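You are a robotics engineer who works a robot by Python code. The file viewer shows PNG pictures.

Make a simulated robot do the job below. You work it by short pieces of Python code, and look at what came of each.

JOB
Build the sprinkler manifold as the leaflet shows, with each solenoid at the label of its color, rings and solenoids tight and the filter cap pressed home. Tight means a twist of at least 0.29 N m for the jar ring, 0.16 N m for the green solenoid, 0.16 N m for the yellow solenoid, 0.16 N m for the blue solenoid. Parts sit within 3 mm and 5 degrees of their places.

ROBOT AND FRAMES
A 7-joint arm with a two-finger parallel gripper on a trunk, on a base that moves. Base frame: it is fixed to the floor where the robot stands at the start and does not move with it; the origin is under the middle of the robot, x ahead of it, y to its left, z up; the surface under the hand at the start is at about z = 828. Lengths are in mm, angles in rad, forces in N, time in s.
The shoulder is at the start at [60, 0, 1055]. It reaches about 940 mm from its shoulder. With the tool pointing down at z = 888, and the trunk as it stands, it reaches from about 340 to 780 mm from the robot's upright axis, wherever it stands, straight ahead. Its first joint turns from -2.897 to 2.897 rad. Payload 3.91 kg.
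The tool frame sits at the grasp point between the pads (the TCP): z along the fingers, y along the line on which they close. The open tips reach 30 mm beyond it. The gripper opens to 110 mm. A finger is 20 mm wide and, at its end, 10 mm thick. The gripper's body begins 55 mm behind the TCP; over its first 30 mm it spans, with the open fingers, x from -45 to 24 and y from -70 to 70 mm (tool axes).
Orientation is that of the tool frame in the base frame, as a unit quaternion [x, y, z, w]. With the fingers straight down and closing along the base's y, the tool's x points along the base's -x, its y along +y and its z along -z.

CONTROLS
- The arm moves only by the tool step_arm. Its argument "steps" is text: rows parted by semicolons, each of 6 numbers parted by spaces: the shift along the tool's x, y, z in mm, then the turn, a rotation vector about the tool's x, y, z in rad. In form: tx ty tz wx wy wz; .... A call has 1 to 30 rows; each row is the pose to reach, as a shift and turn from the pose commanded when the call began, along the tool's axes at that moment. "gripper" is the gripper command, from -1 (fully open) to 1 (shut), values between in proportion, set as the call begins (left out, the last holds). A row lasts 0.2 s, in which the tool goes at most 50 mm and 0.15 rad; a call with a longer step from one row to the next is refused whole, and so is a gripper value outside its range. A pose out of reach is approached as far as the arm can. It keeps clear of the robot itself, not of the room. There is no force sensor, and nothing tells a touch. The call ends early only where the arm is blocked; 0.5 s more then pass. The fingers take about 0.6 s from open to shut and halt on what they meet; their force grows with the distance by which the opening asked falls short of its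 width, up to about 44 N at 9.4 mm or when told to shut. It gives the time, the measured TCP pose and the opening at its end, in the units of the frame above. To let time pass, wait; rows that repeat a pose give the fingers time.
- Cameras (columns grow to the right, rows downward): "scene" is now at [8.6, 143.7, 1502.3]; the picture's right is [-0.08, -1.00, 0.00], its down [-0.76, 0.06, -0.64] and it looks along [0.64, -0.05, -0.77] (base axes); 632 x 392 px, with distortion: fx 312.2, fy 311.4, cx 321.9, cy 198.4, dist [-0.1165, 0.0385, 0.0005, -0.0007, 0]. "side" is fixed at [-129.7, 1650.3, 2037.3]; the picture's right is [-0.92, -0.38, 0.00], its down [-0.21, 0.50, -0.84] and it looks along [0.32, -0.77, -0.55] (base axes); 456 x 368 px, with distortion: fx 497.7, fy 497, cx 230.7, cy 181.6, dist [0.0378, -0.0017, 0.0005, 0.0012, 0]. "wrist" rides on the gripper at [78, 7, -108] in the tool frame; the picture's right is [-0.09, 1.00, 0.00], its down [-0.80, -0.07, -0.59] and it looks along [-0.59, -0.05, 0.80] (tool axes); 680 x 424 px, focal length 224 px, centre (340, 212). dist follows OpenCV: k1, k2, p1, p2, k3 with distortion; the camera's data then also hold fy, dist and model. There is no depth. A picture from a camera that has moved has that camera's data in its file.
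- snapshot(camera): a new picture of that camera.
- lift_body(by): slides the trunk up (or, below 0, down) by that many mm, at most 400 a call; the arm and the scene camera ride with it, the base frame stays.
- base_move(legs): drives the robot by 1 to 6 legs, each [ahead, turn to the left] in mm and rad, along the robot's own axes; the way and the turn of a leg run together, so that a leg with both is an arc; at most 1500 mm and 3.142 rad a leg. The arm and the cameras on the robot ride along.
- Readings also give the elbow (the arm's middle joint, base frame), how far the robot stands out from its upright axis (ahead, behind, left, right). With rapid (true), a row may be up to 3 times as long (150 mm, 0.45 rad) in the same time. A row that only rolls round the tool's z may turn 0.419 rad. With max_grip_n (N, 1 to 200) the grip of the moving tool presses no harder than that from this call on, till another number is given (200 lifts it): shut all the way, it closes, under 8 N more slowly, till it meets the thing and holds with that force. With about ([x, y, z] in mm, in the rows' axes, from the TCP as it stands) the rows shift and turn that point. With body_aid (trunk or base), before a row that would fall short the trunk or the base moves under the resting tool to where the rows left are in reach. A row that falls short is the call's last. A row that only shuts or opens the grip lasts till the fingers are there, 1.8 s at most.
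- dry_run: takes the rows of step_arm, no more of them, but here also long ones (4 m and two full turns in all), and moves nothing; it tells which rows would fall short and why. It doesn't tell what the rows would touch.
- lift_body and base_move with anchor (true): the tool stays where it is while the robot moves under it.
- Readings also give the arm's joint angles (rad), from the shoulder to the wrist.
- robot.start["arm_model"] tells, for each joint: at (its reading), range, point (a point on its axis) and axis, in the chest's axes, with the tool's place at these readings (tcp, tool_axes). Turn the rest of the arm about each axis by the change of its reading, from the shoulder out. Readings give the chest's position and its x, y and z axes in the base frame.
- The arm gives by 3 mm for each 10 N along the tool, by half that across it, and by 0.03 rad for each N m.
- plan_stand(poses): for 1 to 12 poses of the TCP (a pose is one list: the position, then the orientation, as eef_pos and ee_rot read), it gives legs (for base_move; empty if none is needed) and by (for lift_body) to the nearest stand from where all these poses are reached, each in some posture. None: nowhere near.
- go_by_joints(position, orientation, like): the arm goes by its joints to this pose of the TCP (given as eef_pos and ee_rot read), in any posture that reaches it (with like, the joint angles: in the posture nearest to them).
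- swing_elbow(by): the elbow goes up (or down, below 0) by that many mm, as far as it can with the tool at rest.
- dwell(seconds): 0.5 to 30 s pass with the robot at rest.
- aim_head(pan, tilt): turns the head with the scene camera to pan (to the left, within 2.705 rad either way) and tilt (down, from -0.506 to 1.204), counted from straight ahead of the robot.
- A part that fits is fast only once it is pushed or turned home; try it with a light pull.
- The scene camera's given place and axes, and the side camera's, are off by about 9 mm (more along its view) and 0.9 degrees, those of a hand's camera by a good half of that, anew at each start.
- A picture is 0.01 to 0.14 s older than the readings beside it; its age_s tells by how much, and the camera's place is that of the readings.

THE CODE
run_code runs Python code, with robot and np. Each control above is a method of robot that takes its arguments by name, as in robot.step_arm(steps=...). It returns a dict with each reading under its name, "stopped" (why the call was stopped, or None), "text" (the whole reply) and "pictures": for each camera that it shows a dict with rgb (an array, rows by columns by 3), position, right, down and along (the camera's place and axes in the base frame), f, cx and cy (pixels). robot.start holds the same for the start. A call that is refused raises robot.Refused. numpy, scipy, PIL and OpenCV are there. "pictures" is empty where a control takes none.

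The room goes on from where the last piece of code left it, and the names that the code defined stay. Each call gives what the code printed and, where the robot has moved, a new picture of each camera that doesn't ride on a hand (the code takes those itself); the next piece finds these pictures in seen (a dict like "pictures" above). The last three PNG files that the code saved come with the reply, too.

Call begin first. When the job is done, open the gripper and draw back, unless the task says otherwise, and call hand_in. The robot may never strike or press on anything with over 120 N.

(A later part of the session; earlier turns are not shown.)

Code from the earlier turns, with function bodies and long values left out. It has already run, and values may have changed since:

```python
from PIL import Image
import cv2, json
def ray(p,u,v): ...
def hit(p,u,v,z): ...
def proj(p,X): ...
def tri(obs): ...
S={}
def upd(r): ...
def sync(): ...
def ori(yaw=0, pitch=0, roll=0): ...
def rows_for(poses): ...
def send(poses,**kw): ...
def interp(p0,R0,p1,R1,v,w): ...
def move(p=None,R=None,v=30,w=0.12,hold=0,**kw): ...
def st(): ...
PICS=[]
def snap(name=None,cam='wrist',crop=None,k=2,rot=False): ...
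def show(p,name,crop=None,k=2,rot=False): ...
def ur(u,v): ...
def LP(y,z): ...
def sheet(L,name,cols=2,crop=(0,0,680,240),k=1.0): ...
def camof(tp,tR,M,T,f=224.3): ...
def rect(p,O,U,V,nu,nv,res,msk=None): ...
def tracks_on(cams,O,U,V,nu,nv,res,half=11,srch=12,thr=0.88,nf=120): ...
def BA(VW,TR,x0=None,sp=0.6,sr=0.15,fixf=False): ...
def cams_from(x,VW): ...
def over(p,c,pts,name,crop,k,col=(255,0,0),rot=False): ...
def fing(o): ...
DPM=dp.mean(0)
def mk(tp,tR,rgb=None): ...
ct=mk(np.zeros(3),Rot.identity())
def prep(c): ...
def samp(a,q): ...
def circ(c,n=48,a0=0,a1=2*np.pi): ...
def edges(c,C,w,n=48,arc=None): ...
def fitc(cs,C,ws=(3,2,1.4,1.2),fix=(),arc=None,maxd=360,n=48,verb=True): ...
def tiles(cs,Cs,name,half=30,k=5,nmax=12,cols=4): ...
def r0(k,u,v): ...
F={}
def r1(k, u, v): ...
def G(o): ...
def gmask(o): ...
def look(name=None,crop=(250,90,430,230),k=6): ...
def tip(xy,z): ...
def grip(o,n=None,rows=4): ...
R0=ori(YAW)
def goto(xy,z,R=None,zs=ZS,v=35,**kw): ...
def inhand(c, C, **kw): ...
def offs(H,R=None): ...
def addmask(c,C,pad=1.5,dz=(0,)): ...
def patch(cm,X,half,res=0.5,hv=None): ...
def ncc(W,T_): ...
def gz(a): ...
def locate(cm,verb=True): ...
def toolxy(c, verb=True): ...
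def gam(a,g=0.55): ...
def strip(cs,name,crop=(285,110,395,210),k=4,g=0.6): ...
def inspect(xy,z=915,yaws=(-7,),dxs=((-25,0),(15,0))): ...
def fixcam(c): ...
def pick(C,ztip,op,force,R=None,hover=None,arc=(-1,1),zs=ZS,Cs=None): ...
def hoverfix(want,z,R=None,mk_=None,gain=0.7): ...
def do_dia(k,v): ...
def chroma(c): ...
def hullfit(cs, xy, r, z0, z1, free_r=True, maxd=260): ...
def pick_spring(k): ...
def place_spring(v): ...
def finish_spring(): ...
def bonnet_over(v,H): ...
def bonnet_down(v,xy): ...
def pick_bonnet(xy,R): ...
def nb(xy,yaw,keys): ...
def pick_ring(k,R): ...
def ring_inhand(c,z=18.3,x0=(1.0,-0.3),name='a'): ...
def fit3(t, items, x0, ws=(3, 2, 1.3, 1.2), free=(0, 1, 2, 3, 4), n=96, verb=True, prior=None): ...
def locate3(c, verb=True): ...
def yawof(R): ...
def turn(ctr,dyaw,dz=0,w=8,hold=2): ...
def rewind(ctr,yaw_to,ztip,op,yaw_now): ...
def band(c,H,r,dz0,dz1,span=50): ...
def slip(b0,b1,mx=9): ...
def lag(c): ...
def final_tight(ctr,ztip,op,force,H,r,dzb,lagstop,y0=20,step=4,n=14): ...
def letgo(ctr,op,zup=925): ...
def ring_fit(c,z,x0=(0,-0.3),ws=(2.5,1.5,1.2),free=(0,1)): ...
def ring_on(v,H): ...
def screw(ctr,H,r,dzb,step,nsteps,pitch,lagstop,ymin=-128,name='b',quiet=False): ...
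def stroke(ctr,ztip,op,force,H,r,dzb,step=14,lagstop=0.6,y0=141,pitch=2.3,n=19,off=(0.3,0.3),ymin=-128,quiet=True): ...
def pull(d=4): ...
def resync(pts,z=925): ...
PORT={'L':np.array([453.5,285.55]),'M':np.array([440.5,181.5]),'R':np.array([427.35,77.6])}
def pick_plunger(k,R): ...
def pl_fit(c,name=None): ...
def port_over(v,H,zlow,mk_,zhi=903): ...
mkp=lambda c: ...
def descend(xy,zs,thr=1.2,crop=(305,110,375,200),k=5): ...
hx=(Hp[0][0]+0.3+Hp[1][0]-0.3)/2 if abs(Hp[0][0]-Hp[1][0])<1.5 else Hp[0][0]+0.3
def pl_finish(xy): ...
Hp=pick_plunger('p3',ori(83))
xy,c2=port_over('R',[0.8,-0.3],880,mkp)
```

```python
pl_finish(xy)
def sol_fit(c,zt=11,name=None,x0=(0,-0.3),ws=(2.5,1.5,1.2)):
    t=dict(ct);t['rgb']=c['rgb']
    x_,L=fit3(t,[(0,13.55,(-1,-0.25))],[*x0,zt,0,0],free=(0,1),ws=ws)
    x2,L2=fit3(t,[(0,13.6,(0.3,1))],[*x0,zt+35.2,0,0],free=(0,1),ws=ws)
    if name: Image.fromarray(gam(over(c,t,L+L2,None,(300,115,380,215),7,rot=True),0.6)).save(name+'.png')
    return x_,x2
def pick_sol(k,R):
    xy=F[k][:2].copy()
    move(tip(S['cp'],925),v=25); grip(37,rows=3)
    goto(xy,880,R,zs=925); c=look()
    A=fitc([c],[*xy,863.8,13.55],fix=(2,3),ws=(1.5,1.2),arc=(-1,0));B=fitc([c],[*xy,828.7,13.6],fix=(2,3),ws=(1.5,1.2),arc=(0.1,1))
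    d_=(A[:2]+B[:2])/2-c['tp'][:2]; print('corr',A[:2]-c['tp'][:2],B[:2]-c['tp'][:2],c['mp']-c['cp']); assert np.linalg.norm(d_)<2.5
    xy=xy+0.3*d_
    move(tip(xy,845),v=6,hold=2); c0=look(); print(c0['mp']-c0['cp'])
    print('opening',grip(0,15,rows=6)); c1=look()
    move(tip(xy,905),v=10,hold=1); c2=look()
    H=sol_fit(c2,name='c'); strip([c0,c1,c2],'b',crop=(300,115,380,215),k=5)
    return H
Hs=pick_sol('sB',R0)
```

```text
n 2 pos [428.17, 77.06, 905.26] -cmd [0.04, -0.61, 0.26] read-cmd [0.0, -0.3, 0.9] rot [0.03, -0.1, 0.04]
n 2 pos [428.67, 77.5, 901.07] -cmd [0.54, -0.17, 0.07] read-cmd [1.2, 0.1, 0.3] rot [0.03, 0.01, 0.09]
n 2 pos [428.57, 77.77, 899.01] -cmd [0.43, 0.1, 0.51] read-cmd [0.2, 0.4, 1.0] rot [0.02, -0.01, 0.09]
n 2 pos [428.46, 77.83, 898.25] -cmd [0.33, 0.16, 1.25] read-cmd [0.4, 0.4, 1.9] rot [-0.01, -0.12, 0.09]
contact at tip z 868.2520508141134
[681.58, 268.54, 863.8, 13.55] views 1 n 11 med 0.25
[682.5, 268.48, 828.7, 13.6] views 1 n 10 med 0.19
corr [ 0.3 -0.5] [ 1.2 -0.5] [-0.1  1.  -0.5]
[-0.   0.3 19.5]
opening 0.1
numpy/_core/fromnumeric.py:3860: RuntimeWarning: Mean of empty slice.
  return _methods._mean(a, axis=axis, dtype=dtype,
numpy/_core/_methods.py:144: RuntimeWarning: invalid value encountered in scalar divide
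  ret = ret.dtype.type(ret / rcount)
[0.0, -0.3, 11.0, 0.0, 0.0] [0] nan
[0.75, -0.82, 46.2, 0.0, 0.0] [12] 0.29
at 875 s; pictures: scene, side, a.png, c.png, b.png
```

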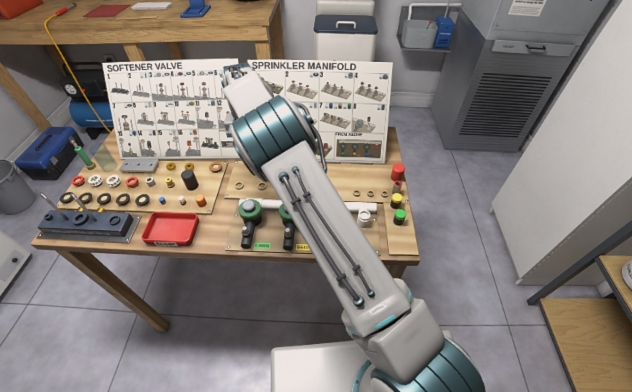

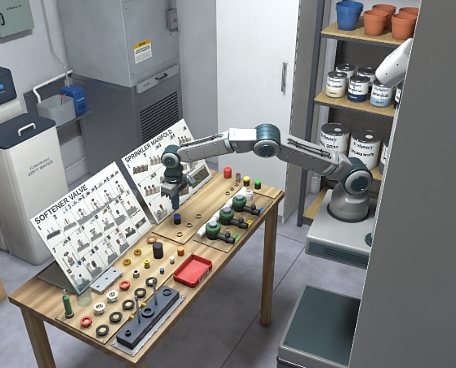

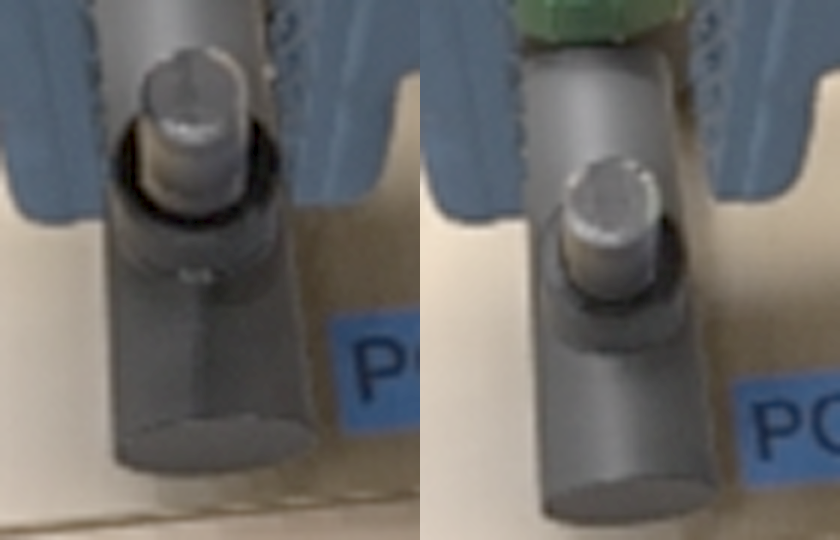

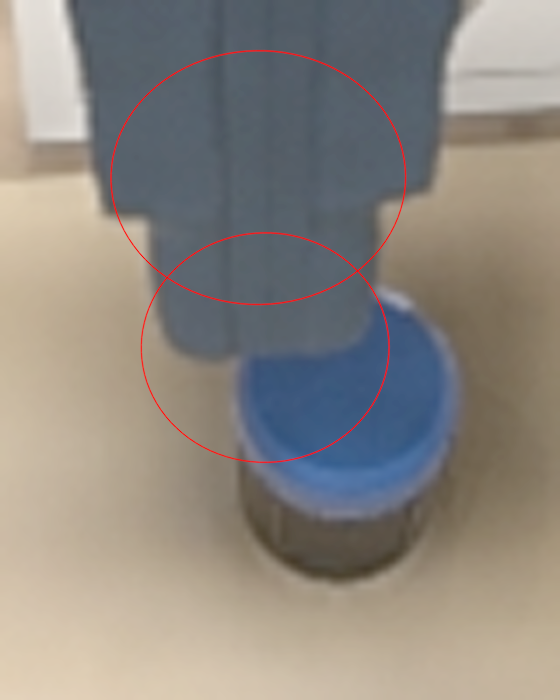

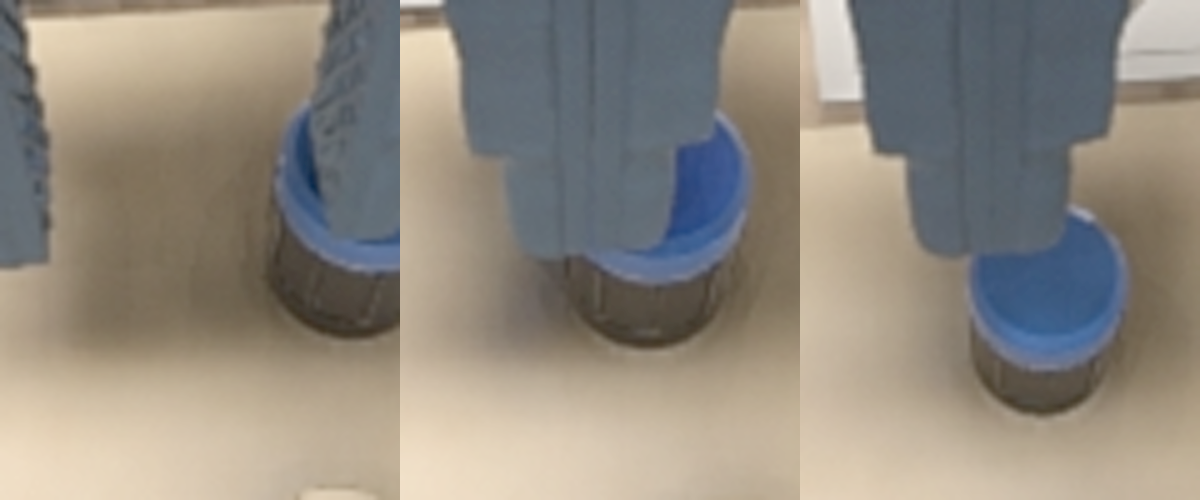

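```python
def picam(p_):
    c=mk(p_['tp']-DPM,p_['tR'],p_['rgb']);return c
for i,p_ in enumerate(PICS):
    c=picam(p_);X=np.array([681,258,863.8])
    if (X-c['position'])@c['along']<40:continue
    u,v=proj(c,X)[0]
    if not(0<u<680 and 0<v<260):continue
    a=p_['rgb'].astype(int);m=((a[...,2]-a[...,0]>70)&(a[...,2]>110)&(a[...,2]-a[...,1]>30)).astype(np.uint8)
    nlab,lab,stt,cen=cv2.connectedComponentsWithStats(m)
    best=[(np.linalg.norm(hit(c,*cen[j],862)-X),hit(c,*cen[j],862),stt[j,4]) for j in range(1,nlab) if stt[j,4]>40]
    best=[b for b in best if b[0]<45]
    if best and (i<140 or i>len(PICS)-6): b=min(best,key=lambda b:b[0]); print(i,'tool',p_['tp'],'blue',b[1][:2],b[2])
```

```text
8 tool [600.2 261.1 985.6] blue [681.8 269.6] 338
9 tool [588.6  90.  985.8] blue [681.5 269.3] 423
10 tool [559.7 -68.5 985.1] blue [682.1 269.7] 480
14 tool [539.7 230.8 986.2] blue [679.6 274.8] 208
23 tool [560.4 200.7 985.9] blue [677.3 266.3] 133
24 tool [599.7  99.5 984.8] blue [681.7 268.4] 427
25 tool [661.2 230.6 986.6] blue [683.2 269.9] 439
26 tool [638.8 -18.3 986.9] blue [682.  271.3] 718
30 tool [639.  322.7 910.7] blue [680.2 264.6] 331
36 tool [576.9 236.8 956. ] blue [683.3 258.3] 46
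37 tool [575.7 318.8 955.7] blue [675.9 270.6] 185
38 tool [630.4 255.3 890.1] blue [676.7 243.6] 174
41 tool [631.4 255.8 910.3] blue [683.3 242.8] 352
44 tool [622.1 186.2 887.8] blue [673.5 241.1] 268
47 tool [622.3 187.8 910.6] blue [679.7 238.4] 621
55 tool [650.   90.  930.9] blue [680.1 239.1] 842
56 tool [588.8  41.  922.1] blue [681.3 241.7] 618
57 tool [613.7 140.3 883.7] blue [670.7 240.2] 106
60 tool [613.1 140.4 926.1] blue [680.8 239.4] 584
67 tool [608.9  98.6 882.9] blue [680.9 240. ] 810
68 tool [609.   97.6 864.3] blue [679.9 237.8] 923
69 tool [609.1  98.  864.8] blue [680.3 239. ] 942
70 tool [607.7  98.7 925.8] blue [679.3 239. ] 589
77 tool [589.5  38.6 883.1] blue [681.2 239.7] 803
78 tool [588.8  39.1 866.4] blue [680.9 241.1] 914
79 tool [588.9  39.1 866.2] blue [680.2 240.9] 938
80 tool [589.5  38.3 925.6] blue [680.6 240. ] 615
87 tool [499. -10. 956.] blue [678.8 239.3] 311
91 tool [657.2 349.9 947.9] blue [674.2 233. ] 158
92 tool [689.4 261.6 945.7] blue [675.7 239.1] 403
93 tool [709.  314.9 930. ] blue [680.8 238.2] 1287
94 tool [710.8 315.2 891.1] blue [680.1 239.3] 2031
95 tool [711.5 314.6 866.4] blue [681.4 238.3] 2857
96 tool [711.8 314.2 865.9] blue [681.1 238. ] 2915
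97 tool [712.  314.6 930.8] blue [681.4 239. ] 1313
127 tool [491.2  29.9 956.2] blue [680.8 248. ] 86
130 tool [493.9  67.5 966.6] blue [682.7 240.8] 197
131 tool [509.6 174.  965.3] blue [679.7 240.7] 178
132 tool [520.6 275.3 965.7] blue [678.6 239.5] 178
133 tool [686.8 176.5 888.2] blue [676.6 239.3] 711
134 tool [688.3 177.9 866.3] blue [677.1 241.4] 802
135 tool [688.7 178.3 866. ] blue [680.1 237.2] 990
136 tool [688.6 178.2 931.6] blue [681.8 240.2] 783
521 tool [681.2 269.7 935.6] blue [674.  259.6] 50
at 875 s; pictures: none, as the robot has not moved
```

```python
L=[]
for i in (27,28,30,36,37,38):
    p_=PICS[i];c=picam(p_)
    L.append(over(p_,c,[circ([681.4,268.5,864,13.5])],None,(200,90,480,260),1.6,rot=True))
Image.fromarray(np.vstack([np.hstack(L[:3]),np.hstack(L[3:])])).save('a.png')
move(tip(S['cp'],925)); grip(110,rows=3)
cs=[]
for xy in [(660,255),(700,215),(700,290)]:
    move(tip(xy,925),R0,hold=2); cs.append(look())
sheet(cs,'b',cols=2)
def bluespot(c,X):
    a=c['rgb'].astype(int);m=((a[...,2]-a[...,0]>50)&(a[...,2]>70)&(a[...,2]-a[...,1]>22)&(c['mask']>0)).astype(np.uint8)
    nlab,lab,stt,cen=cv2.connectedComponentsWithStats(m)
    b=[(stt[j,4],hit(c,*cen[j],862)) for j in range(1,nlab) if np.linalg.norm(hit(c,*cen[j],862)[:2]-X)<40]
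    return max(b,key=lambda b:b[0])
bs=[bluespot(c,np.array([681,255])) for c in cs];print(bs)
```

```text
[(np.int32(495), array([684.5, 257.3, 862. ])), (np.int32(858), array([684.1, 257.2, 862. ])), (np.int32(724), array([683.9, 256.7, 862. ]))]
at 880 s; pictures: scene, side, a.png, b.png
```

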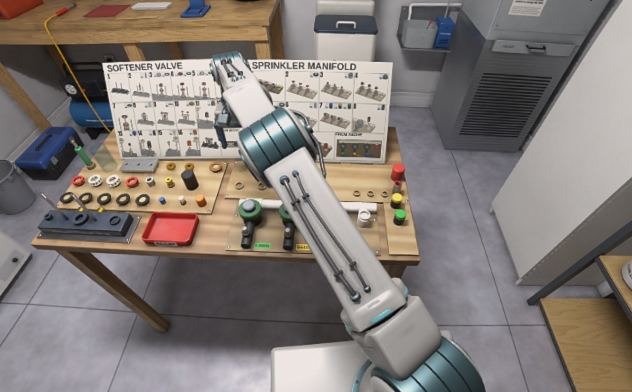

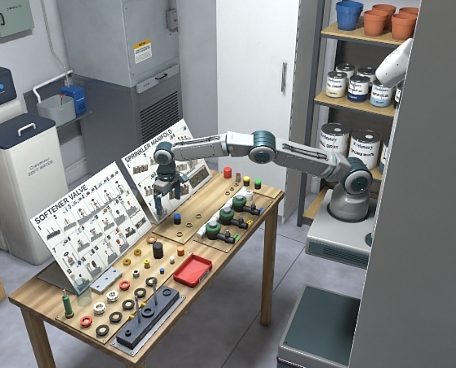

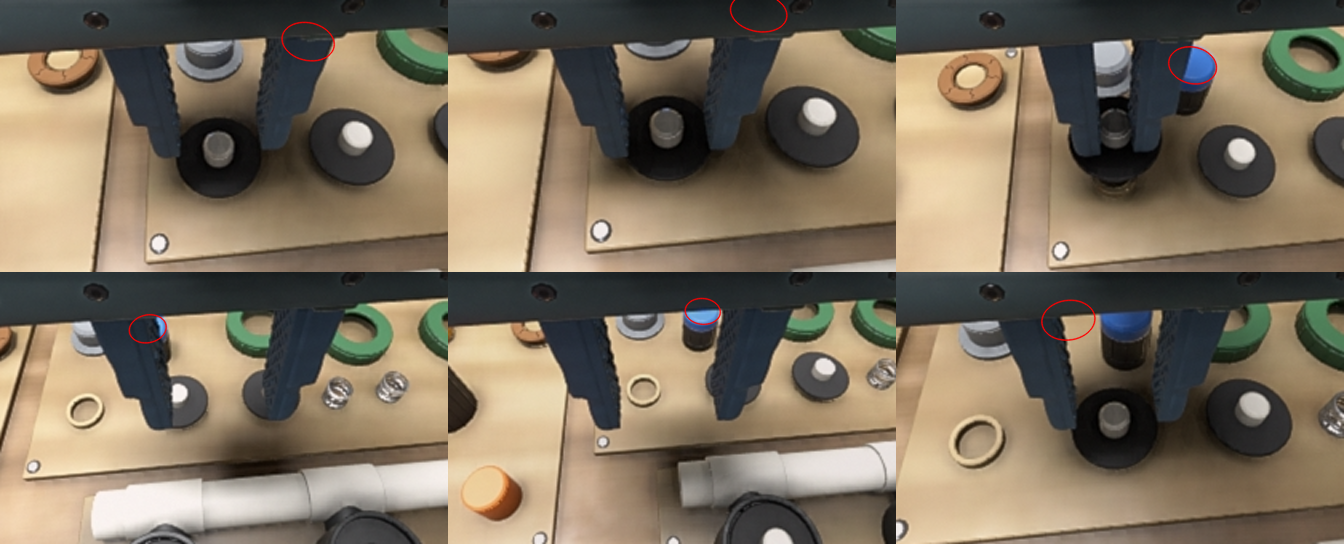

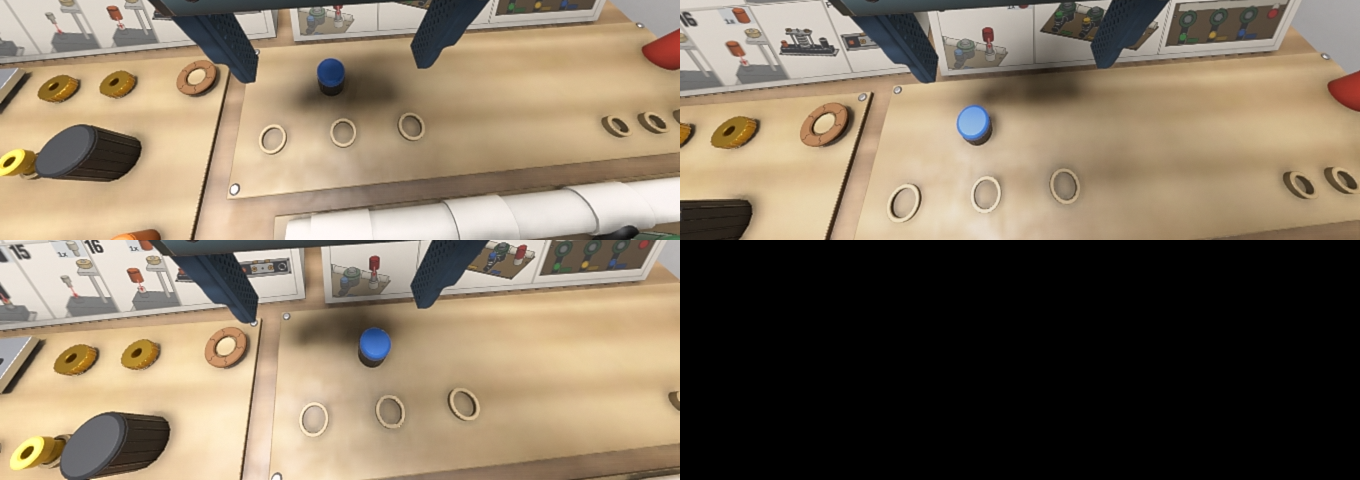

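```python
F['sB']=fitc(cs,[684.8,257.2,863.8,13.55],arc=(-1,0.1),fix=(2,3)); fitc(cs,[*F['sB'][:2],828.7,13.6],arc=(0.1,1),fix=(2,3))
def guarded(xy,zs):
    for z in zs:
        move(tip(xy,z),v=5,hold=2); c0=look(); dz=(c0['mp']-c0['cp'])[2]
        if dz>2.2:
            move(tip(xy,z+12),v=5); raise RuntimeError('contact at %s dz %.1f'%(z,dz))
    return c0
def hover_check(xy,ztop,r,zb,rb,name='a'):
    c=look()
    A=fitc([c],[*xy,ztop,r],fix=(2,3),ws=(2,1.5,1.2),arc=(-1,0),n=96);B=fitc([c],[*xy,zb,rb],fix=(2,3),ws=(2,1.5,1.2),arc=(0.1,1),n=96)
    Image.fromarray(gam(over(c,c,[circ(A),circ(B)],None,(280,100,400,220),5,rot=True),0.6)).save(name+'.png')
    print('corr',A[:2]-c['tp'][:2],B[:2]-c['tp'][:2],c['mp']-c['cp']); return (A[:2]+B[:2])/2-c['tp'][:2]
grip(38,rows=3); xy=F['sB'][:2].copy(); goto(xy,880,R0); d_=hover_check(xy,863.8,13.55,828.7,13.6)
```

```text
[685.12, 256.87, 863.8, 13.55] views 3 n 73 med 0.21
[684.82, 256.75, 828.7, 13.6] views 3 n 68 med 0.2
[683.35, 256.66, 863.8, 13.55] views 1 n 45 med 0.2
[684.12, 256.31, 828.7, 13.6] views 1 n 44 med 0.18
corr [-1.9 -0.1] [-1.2 -0.5] [ 0.3 -0.1  0. ]
at 888 s; pictures: scene, side, a.png
```

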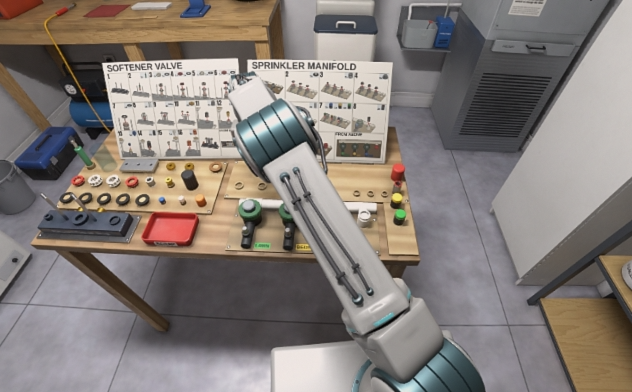

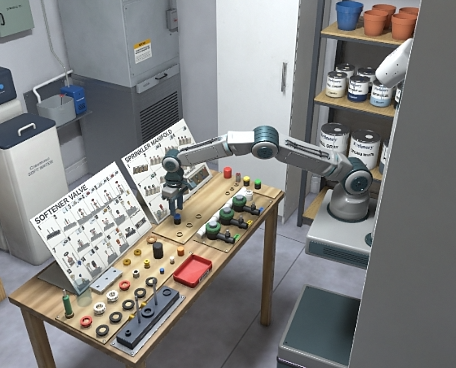

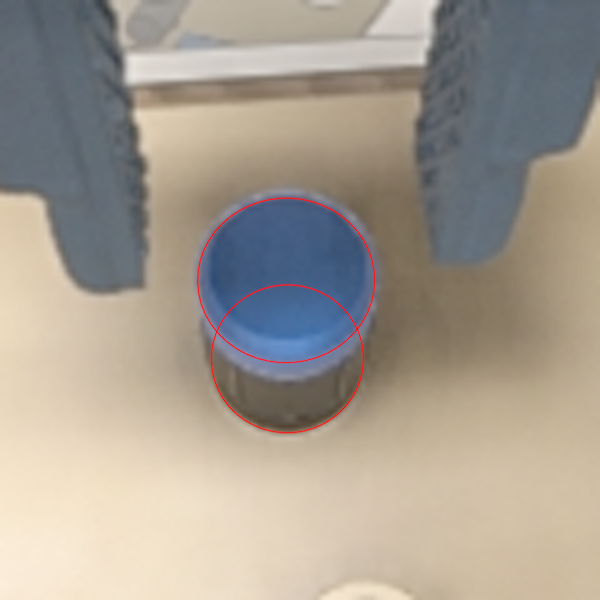

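```python
def grab_sol(xy):
    c0=guarded(xy,(866,860,853,845)); print(c0['mp']-c0['cp'])
    print('opening',grip(0,15,rows=6)); c1=look(); assert 24<S['open']<29
    move(tip(xy,905),v=10,hold=1); c2=look()
    H=sol_fit(c2,name='c'); strip([c0,c1,c2],'b',crop=(300,115,380,215),k=5); return H
Hs=grab_sol(xy+[-0.7,-0.2])
```

```text
[-0.1 -0.3  0.2]
opening 27.1
[0.66, -0.2, 11.0, 0.0, 0.0] [40] 0.19
[0.26, -0.41, 46.2, 0.0, 0.0] [39] 0.11
at 896 s; pictures: scene, side, c.png, b.png
```

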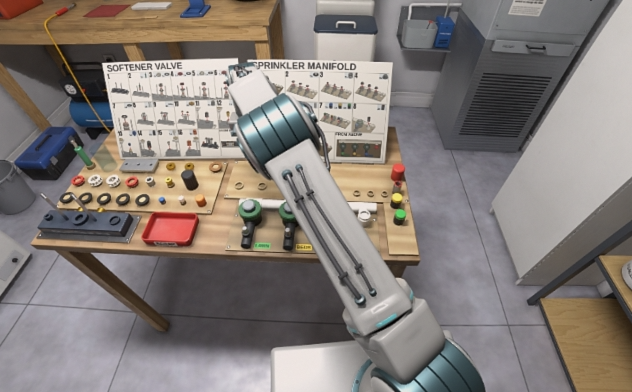

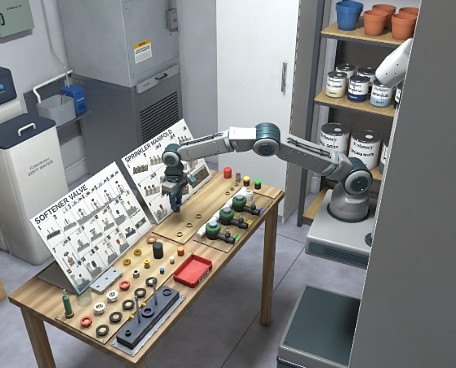

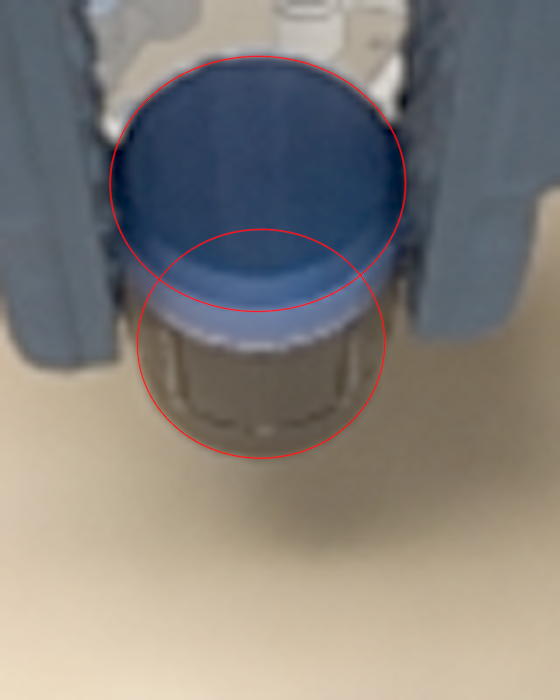

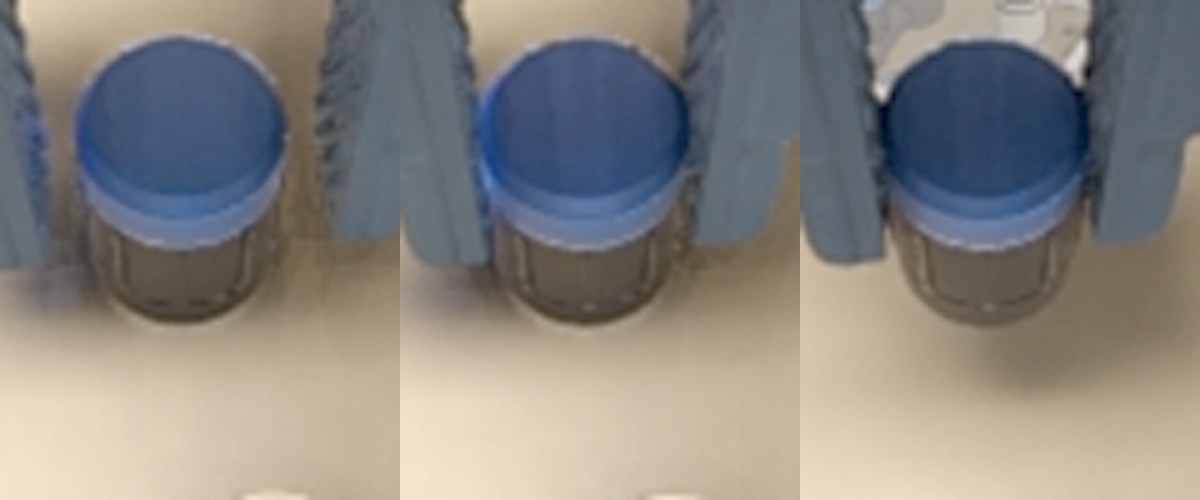

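```python
def sol_over(v,H):
    want=PORT[v]-offs(H,R0)
    goto(want,925,R0); move(hold=1); c=look(); P_=locate3(c)
    xy=S['cp'][:2]-0.7*(P_[:2]-want)
    move(tip(xy,900),v=5,hold=2); c2=look(); P_=locate3(c2); e_=P_[:2]-want; print('err',e_)
    for _ in range(2):
        if np.linalg.norm(e_)<0.45:break
        xy=xy-0.7*e_; move(tip(xy,900),hold=2); c2=look(); P_=locate3(c2); e_=P_[:2]-want; print('err',e_)
    cr=(295,85,385,215)
    Image.fromarray(gam(np.hstack([over(c,c,[circ([*PORT[v],878.5,5.7])],None,cr,6,rot=True),over(c2,c2,[],None,cr,6,rot=True)]),0.6)).save('a.png')
    return xy-0.5*e_
xy=sol_over('R',[0.3,-0.3])
```

```text
n 2 pos [428.09, 78.65, 954.14] -cmd [0.4, 0.79, -0.86] read-cmd [1.0, 0.6, -0.6] rot [-0.18, 0.01, 0.32]
n 2 pos [427.57, 77.03, 929.31] -cmd [0.17, -0.27, -0.69] read-cmd [0.2, -1.0, -0.6] rot [-0.23, 0.06, 0.26]
err [-0.1 -0.8]
n 2 pos [427.71, 78.29, 930.28] -cmd [0.23, 0.4, 0.28] read-cmd [0.3, 0.2, 0.6] rot [-0.18, 0.03, 0.38]
err [0.  0.4]
at 902 s; pictures: scene, side, a.png
```

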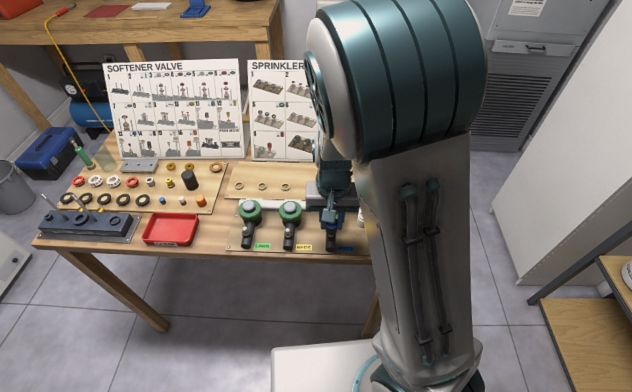

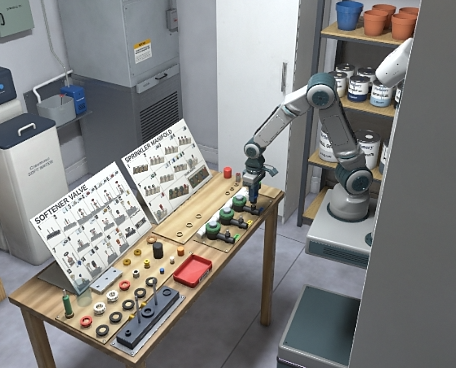

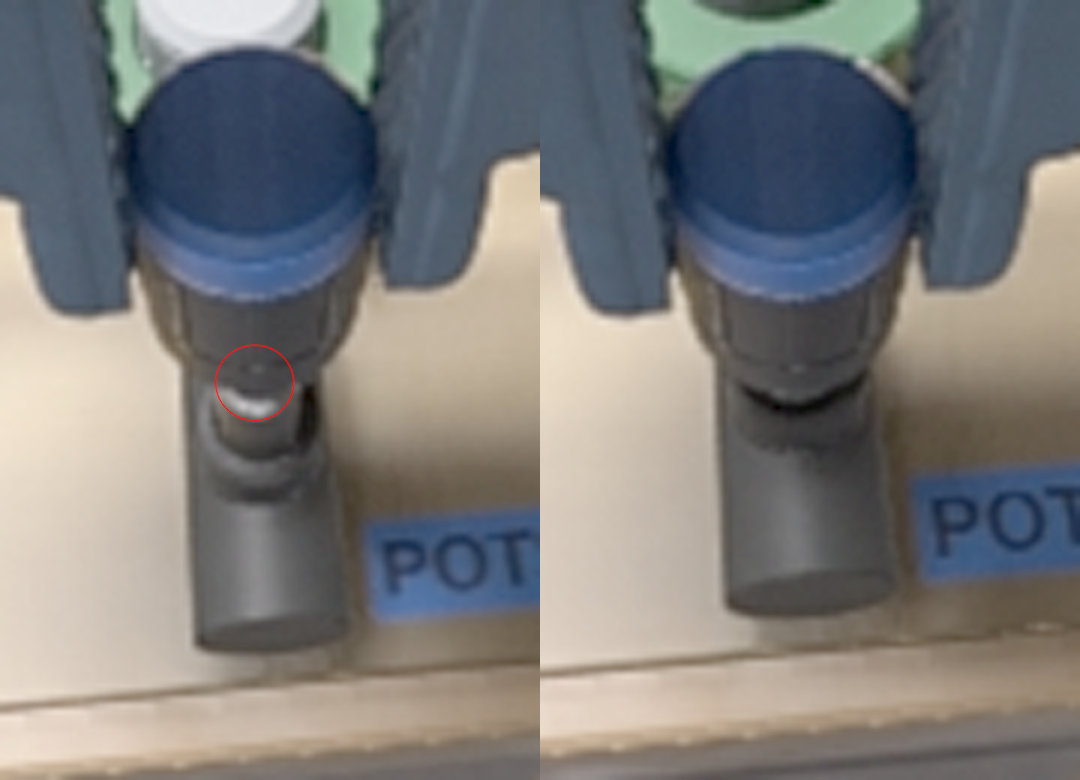

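```python
P_=descend(xy,(895,891,887,884,881,879,877,875,873,871),thr=1.3,crop=(295,95,385,215),k=3.7)
```

```text
n 2 pos [428.13, 77.68, 925.19] -cmd [0.67, 0.0, 0.19] read-cmd [0.6, -0.1, 0.1] rot [-0.26, 0.02, 0.32]
n 2 pos [428.07, 77.94, 920.81] -cmd [0.6, 0.27, -0.19] read-cmd [1.1, 0.2, -0.0] rot [-0.25, 0.08, 0.23]
n 2 pos [428.09, 77.24, 916.88] -cmd [0.62, -0.44, -0.12] read-cmd [1.1, -0.5, -0.3] rot [-0.24, -0.0, 0.27]
n 2 pos [428.26, 77.36, 914.31] -cmd [0.79, -0.31, 0.31] read-cmd [1.0, -0.3, 0.6] rot [-0.21, 0.01, 0.29]
n 2 pos [428.45, 77.59, 911.32] -cmd [0.99, -0.08, 0.32] read-cmd [1.2, -0.4, 0.6] rot [-0.16, 0.07, 0.35]
n 2 pos [427.8, 77.76, 908.47] -cmd [0.33, 0.09, -0.53] read-cmd [0.9, 0.4, -0.6] rot [-0.25, 0.1, 0.39]
n 2 pos [427.84, 77.58, 907.86] -cmd [0.38, -0.09, 0.86] read-cmd [-0.0, -0.9, 1.0] rot [-0.19, 0.09, 0.4]
n 2 pos [427.38, 77.79, 907.17] -cmd [-0.09, 0.12, 2.17] read-cmd [-0.1, 0.1, 2.5] rot [-0.11, 0.01, 0.41]
contact at tip z 877.1700995742248
at 910 s; pictures: scene, side, a.png
```

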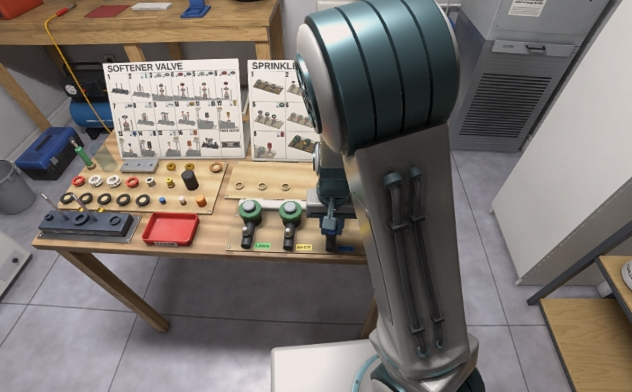

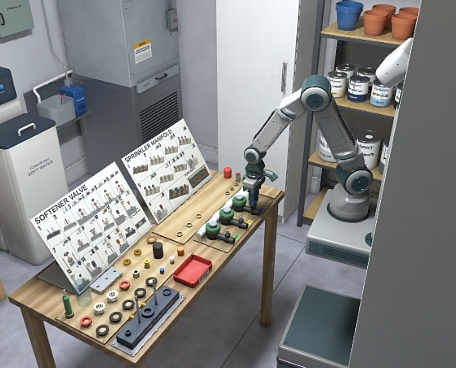

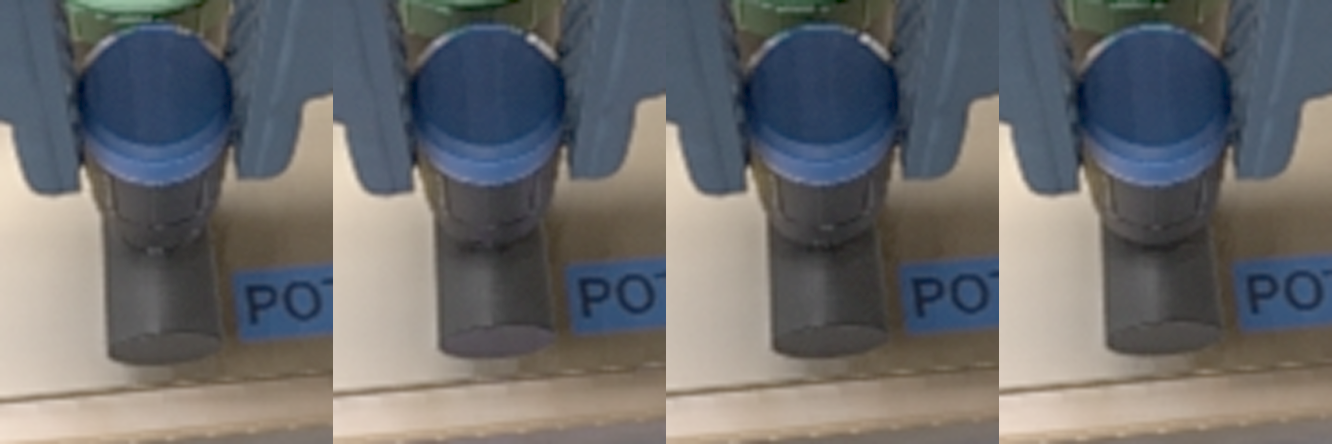

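```python
_band=band
def band(c,H,r,dz0,dz1): return _band(c,H,r,dz0,dz1,span=50 if r>20 else 62)
_slip=slip
def slip(b0,b1): return _slip(b0,b1,9 if len(b0)<220 else 16)
YW=dict(y=-7,tot=0); ctr=PORT['R']
move(S['cp']+[0,0,0.7]); 
c_=screw(ctr+[-0.2,0],[0.3,-0.3,11],13.7,(15,30),14,8,2.0,0.85)
pull(3)
show(c_,'a',(270,90,410,230),4,True); st()
```

```text
yaw -21 tot 14 open 27.1 lag 0.21 dxyz [-0.8, 0.2, 1.7] z 907.3 slip 0.0 (0.98)
yaw -35 tot 28 open 27.1 lag 0.39 dxyz [-0.2, -0.3, 1.5] z 907.0 slip 0.0 (0.97)
yaw -49 tot 42 open 27.1 lag 0.32 dxyz [-0.2, -0.2, 2.0] z 907.5 slip 0.0 (0.96)
yaw -63 tot 56 open 27.1 lag 0.28 dxyz [0.2, -0.1, 1.9] z 907.3 slip 0.0 (0.97)
yaw -77 tot 70 open 27.1 lag 0.03 dxyz [-0.1, 0.2, 1.0] z 906.3 slip 0.0 (0.98)
yaw -91 tot 84 open 27.1 lag 0.29 dxyz [0.3, 0.2, 1.3] z 906.5 slip 0.0 (0.95)
yaw -105 tot 98 open 27.1 lag 0.02 dxyz [0.2, -0.1, 1.4] z 906.5 slip 0.0 (0.98)
yaw -119 tot 112 open 27.1 lag 0.32 dxyz [0.3, -0.0, 1.8] z 906.9 slip 0.0 (0.96)
pull: rise 0.1
t 920.5 p [426.4  78.1 907.4] cmd [427.1  77.3 905.1] rot err deg [0.22, -0.14, 0.34] open 27.1 q [-0.98, 0.53, -0.92, 2.26, 0.72, 0.66, 1.6]
at 921 s; pictures: scene, side, b.png, a.png
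```

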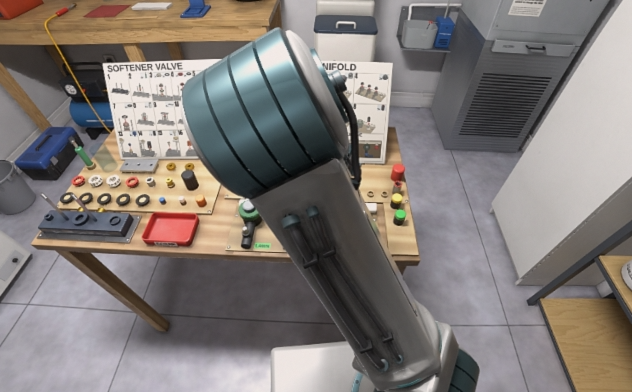

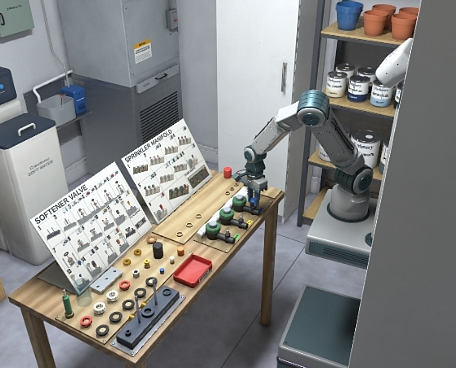

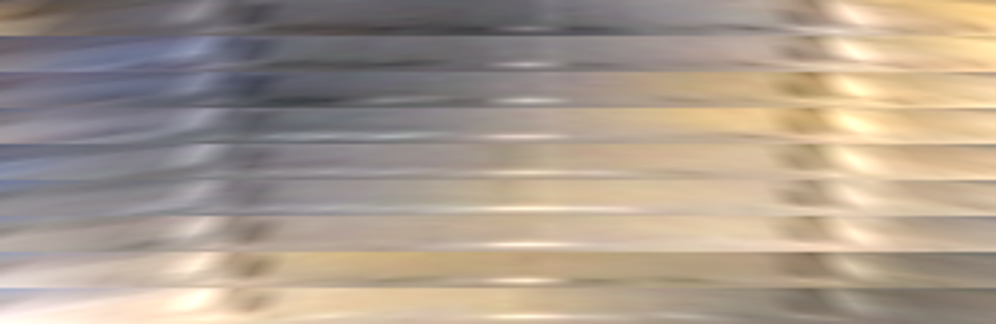

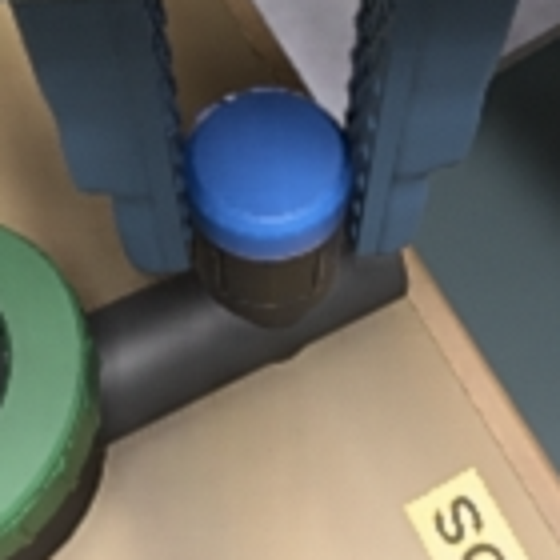

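```python
for zt in (877,876.5):
    c_=stroke(ctr,zt,37,15,[0,-0.3,12],13.7,(15,29),off=(-0.2,0.2),lagstop=0.72,pitch=1.8,quiet=False)
    if S['hit']:break
show(c_,'a',(270,90,410,230),4,True)
```

```text
free lag -0.17 [ 0.3 -1.3 -0.1] grip 27.7
yaw 127 tot 126 open 27.7 lag 0.04 dxyz [-0.3, -1.1, 0.1] z 906.3 slip 0.0 (0.96)
yaw 113 tot 140 open 27.7 lag 0.21 dxyz [0.2, -1.5, 0.2] z 906.3 slip 0.0 (0.96)
yaw 99 tot 154 open 27.7 lag 0.08 dxyz [-0.0, -0.9, -0.0] z 906.1 slip 0.0 (0.98)
yaw 85 tot 168 open 27.7 lag 0.07 dxyz [-0.1, -0.7, -0.7] z 905.3 slip 0.0 (0.96)
yaw 71 tot 182 open 27.7 lag 0.15 dxyz [0.1, -0.4, 0.3] z 906.3 slip 0.0 (0.92)
yaw 57 tot 196 open 27.7 lag 0.14 dxyz [0.2, -0.9, 0.4] z 906.3 slip 0.0 (0.97)
yaw 43 tot 210 open 27.7 lag -0.09 dxyz [0.2, -0.9, 0.4] z 906.3 slip 0.0 (0.95)
yaw 29 tot 224 open 27.7 lag 0.03 dxyz [0.9, -1.2, -0.1] z 905.6 slip 0.0 (0.92)
yaw 15 tot 238 open 27.7 lag 0.02 dxyz [-0.2, 0.9, -0.3] z 905.4 slip 0.0 (0.95)
yaw 1 tot 252 open 27.7 lag 0.07 dxyz [-0.3, 0.9, -0.1] z 905.5 slip 0.0 (0.98)
yaw -13 tot 266 open 27.7 lag 0.21 dxyz [-0.2, 0.6, -0.6] z 904.9 slip -0.5 (0.95)
yaw -27 tot 280 open 27.7 lag 0.04 dxyz [1.2, 0.1, -0.0] z 905.5 slip 0.0 (0.96)
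yaw -41 tot 294 open 27.7 lag -0.08 dxyz [0.5, -0.1, -0.1] z 905.3 slip 0.0 (0.89)
yaw -55 tot 308 open 27.7 lag -0.18 dxyz [0.7, 0.1, 0.7] z 906.0 slip 0.0 (0.81)
yaw -69 tot 322 open 27.7 lag -0.06 dxyz [0.1, -0.5, -0.1] z 905.2 slip 0.0 (0.96)
yaw -83 tot 336 open 27.7 lag 0.17 dxyz [0.4, -0.3, -0.4] z 904.8 slip 0.0 (0.93)
yaw -97 tot 350 open 27.7 lag -0.04 dxyz [-0.1, 0.2, -0.9] z 904.2 slip 0.0 (0.92)
yaw -111 tot 364 open 27.7 lag 0.04 dxyz [-0.2, 0.6, 0.0] z 905.1 slip 0.0 (0.96)
yaw -125 tot 378 open 27.7 lag 0.05 dxyz [-0.2, -1.1, 0.1] z 905.1 slip 0.0 (0.96)
free lag 0.07 [ 0.2 -1.5 -1.3] grip 27.5
yaw 127 tot 392 open 27.5 lag 0.27 dxyz [0.1, -1.3, -0.2] z 905.6 slip 0.0 (0.94)
yaw 113 tot 406 open 27.5 lag 0.29 dxyz [0.1, -0.9, -0.7] z 905.0 slip 0.0 (0.93)
yaw 99 tot 420 open 27.5 lag 0.06 dxyz [1.0, -0.9, -0.7] z 904.9 slip 0.0 (0.96)
yaw 85 tot 434 open 27.5 lag 0.00 dxyz [0.0, -0.5, -0.3] z 905.2 slip 0.5 (0.96)
yaw 71 tot 448 open 27.5 lag 0.04 dxyz [0.3, -0.1, -0.5] z 904.9 slip 0.0 (0.97)
yaw 57 tot 462 open 27.5 lag 0.06 dxyz [0.4, -0.0, -0.4] z 905.0 slip 0.0 (0.96)
yaw 43 tot 476 open 27.5 lag 0.02 dxyz [0.6, -0.4, -0.8] z 904.5 slip 0.0 (0.95)
yaw 29 tot 490 open 27.5 lag -0.03 dxyz [0.3, -0.1, -0.3] z 905.0 slip 0.0 (0.94)
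yaw 15 tot 504 open 27.5 lag -0.00 dxyz [0.8, -0.1, -0.6] z 904.5 slip 0.0 (0.89)
yaw 1 tot 518 open 27.5 lag -0.03 dxyz [1.4, -0.5, -0.7] z 904.4 slip 0.0 (0.94)
yaw -13 tot 532 open 27.5 lag -0.12 dxyz [1.2, -0.2, -0.6] z 904.4 slip 0.0 (0.96)
yaw -27 tot 546 open 27.5 lag -0.04 dxyz [1.4, -0.2, -0.6] z 904.4 slip 0.0 (0.95)
yaw -41 tot 560 open 27.5 lag -0.21 dxyz [0.9, -0.5, -0.6] z 904.3 slip 0.0 (0.95)
yaw -55 tot 574 open 27.5 lag 0.07 dxyz [1.1, -0.2, -0.3] z 904.6 slip 0.0 (0.88)
yaw -69 tot 588 open 27.5 lag -0.00 dxyz [1.2, -0.2, -0.4] z 904.3 slip 0.0 (0.93)
yaw -83 tot 602 open 27.5 lag 0.20 dxyz [1.3, -0.9, -0.6] z 904.1 slip 0.0 (0.91)
yaw -97 tot 616 open 27.5 lag 0.05 dxyz [0.8, -1.3, -0.8] z 903.8 slip 0.0 (0.87)
yaw -111 tot 630 open 27.5 lag -0.05 dxyz [0.9, -0.3, -0.3] z 904.2 slip 0.0 (0.96)
yaw -125 tot 644 open 27.5 lag -0.02 dxyz [0.7, -0.1, -0.6] z 903.8 slip 0.0 (0.95)
at 982 s; pictures: scene, side, b.png, a.png
```

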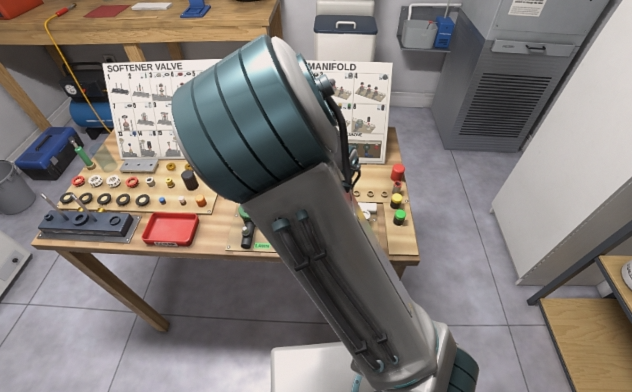

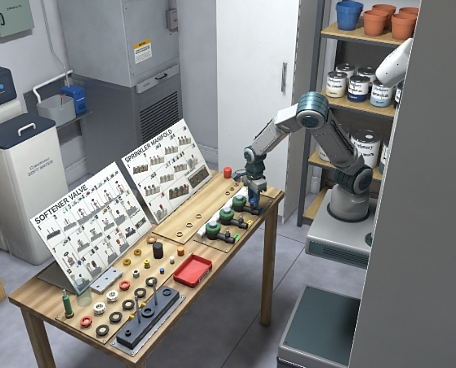

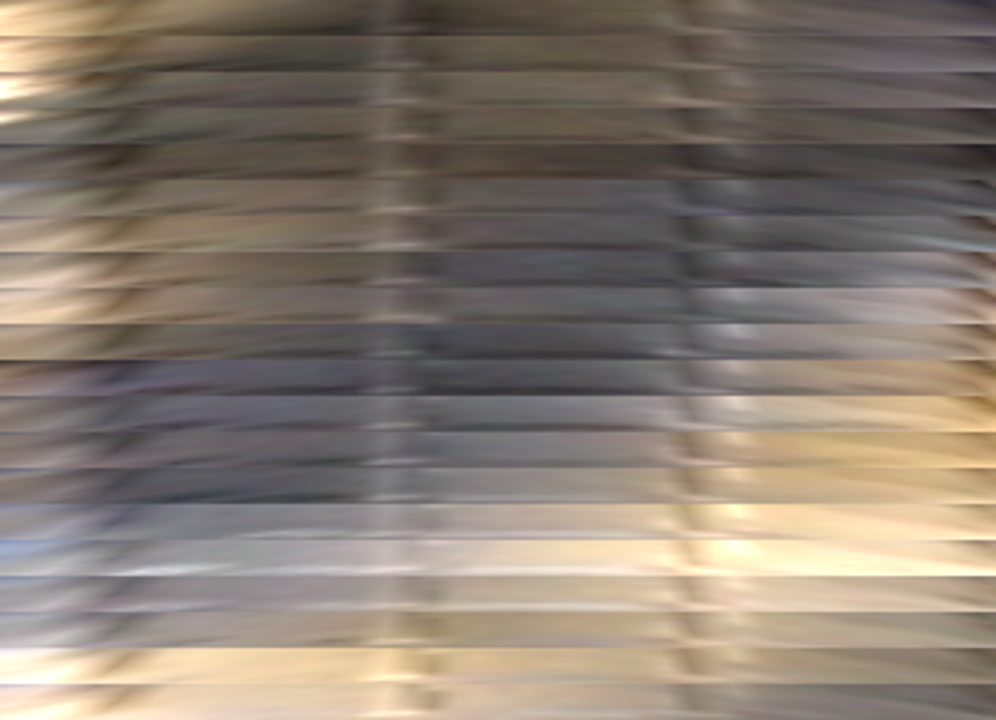

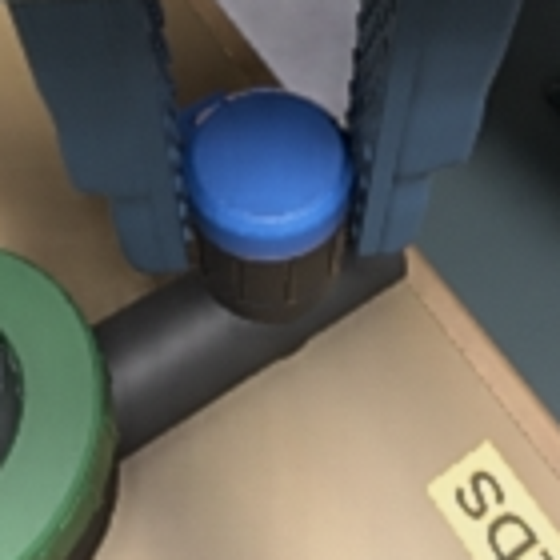

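```python
for zt,h in ((876,13),(875.5,14)):
    c_=stroke(ctr,zt,37,15,[0,-0.3,h],13.7,(15,29),off=(-0.3,0.4),lagstop=0.42,pitch=1.8)
    if S['hit']:break
show(c_,'a',(270,90,410,230),4,True)
```

```text
free lag 0.01 [-0.6 -1.1 -1. ] grip 27.3
yaw 127 tot 658 open 27.3 lag 0.13 dxyz [-0.5, 0.1, -0.6] z 904.6 slip 0.0 (0.88)
yaw -125 tot 910 open 27.3 lag 0.09 dxyz [1.6, -0.6, -1.0] z 903.0 slip 0.0 (0.94)
free lag -0.14 [-0.7 -0.9 -1.8] grip 27.2
yaw 127 tot 924 open 27.2 lag 0.05 dxyz [-0.7, -1.0, -1.6] z 903.1 slip 0.0 (0.94)
yaw 29 tot 1022 open 27.2 lag -0.03 dxyz [1.2, 0.1, -2.4] z 901.8 slip 0.0 (0.87)
yaw 15 tot 1036 open 27.2 lag 0.14 dxyz [1.2, -0.6, -1.8] z 902.4 slip 0.0 (0.80)
yaw 1 tot 1050 open 27.2 lag 0.23 dxyz [1.6, -0.1, -2.5] z 901.6 slip -0.5 (0.82)
yaw -13 tot 1064 open 27.2 lag 0.46 dxyz [0.9, -0.0, -1.7] z 902.3 slip -0.5 (0.88)
at 1034 s; pictures: scene, side, b.png, a.png
```

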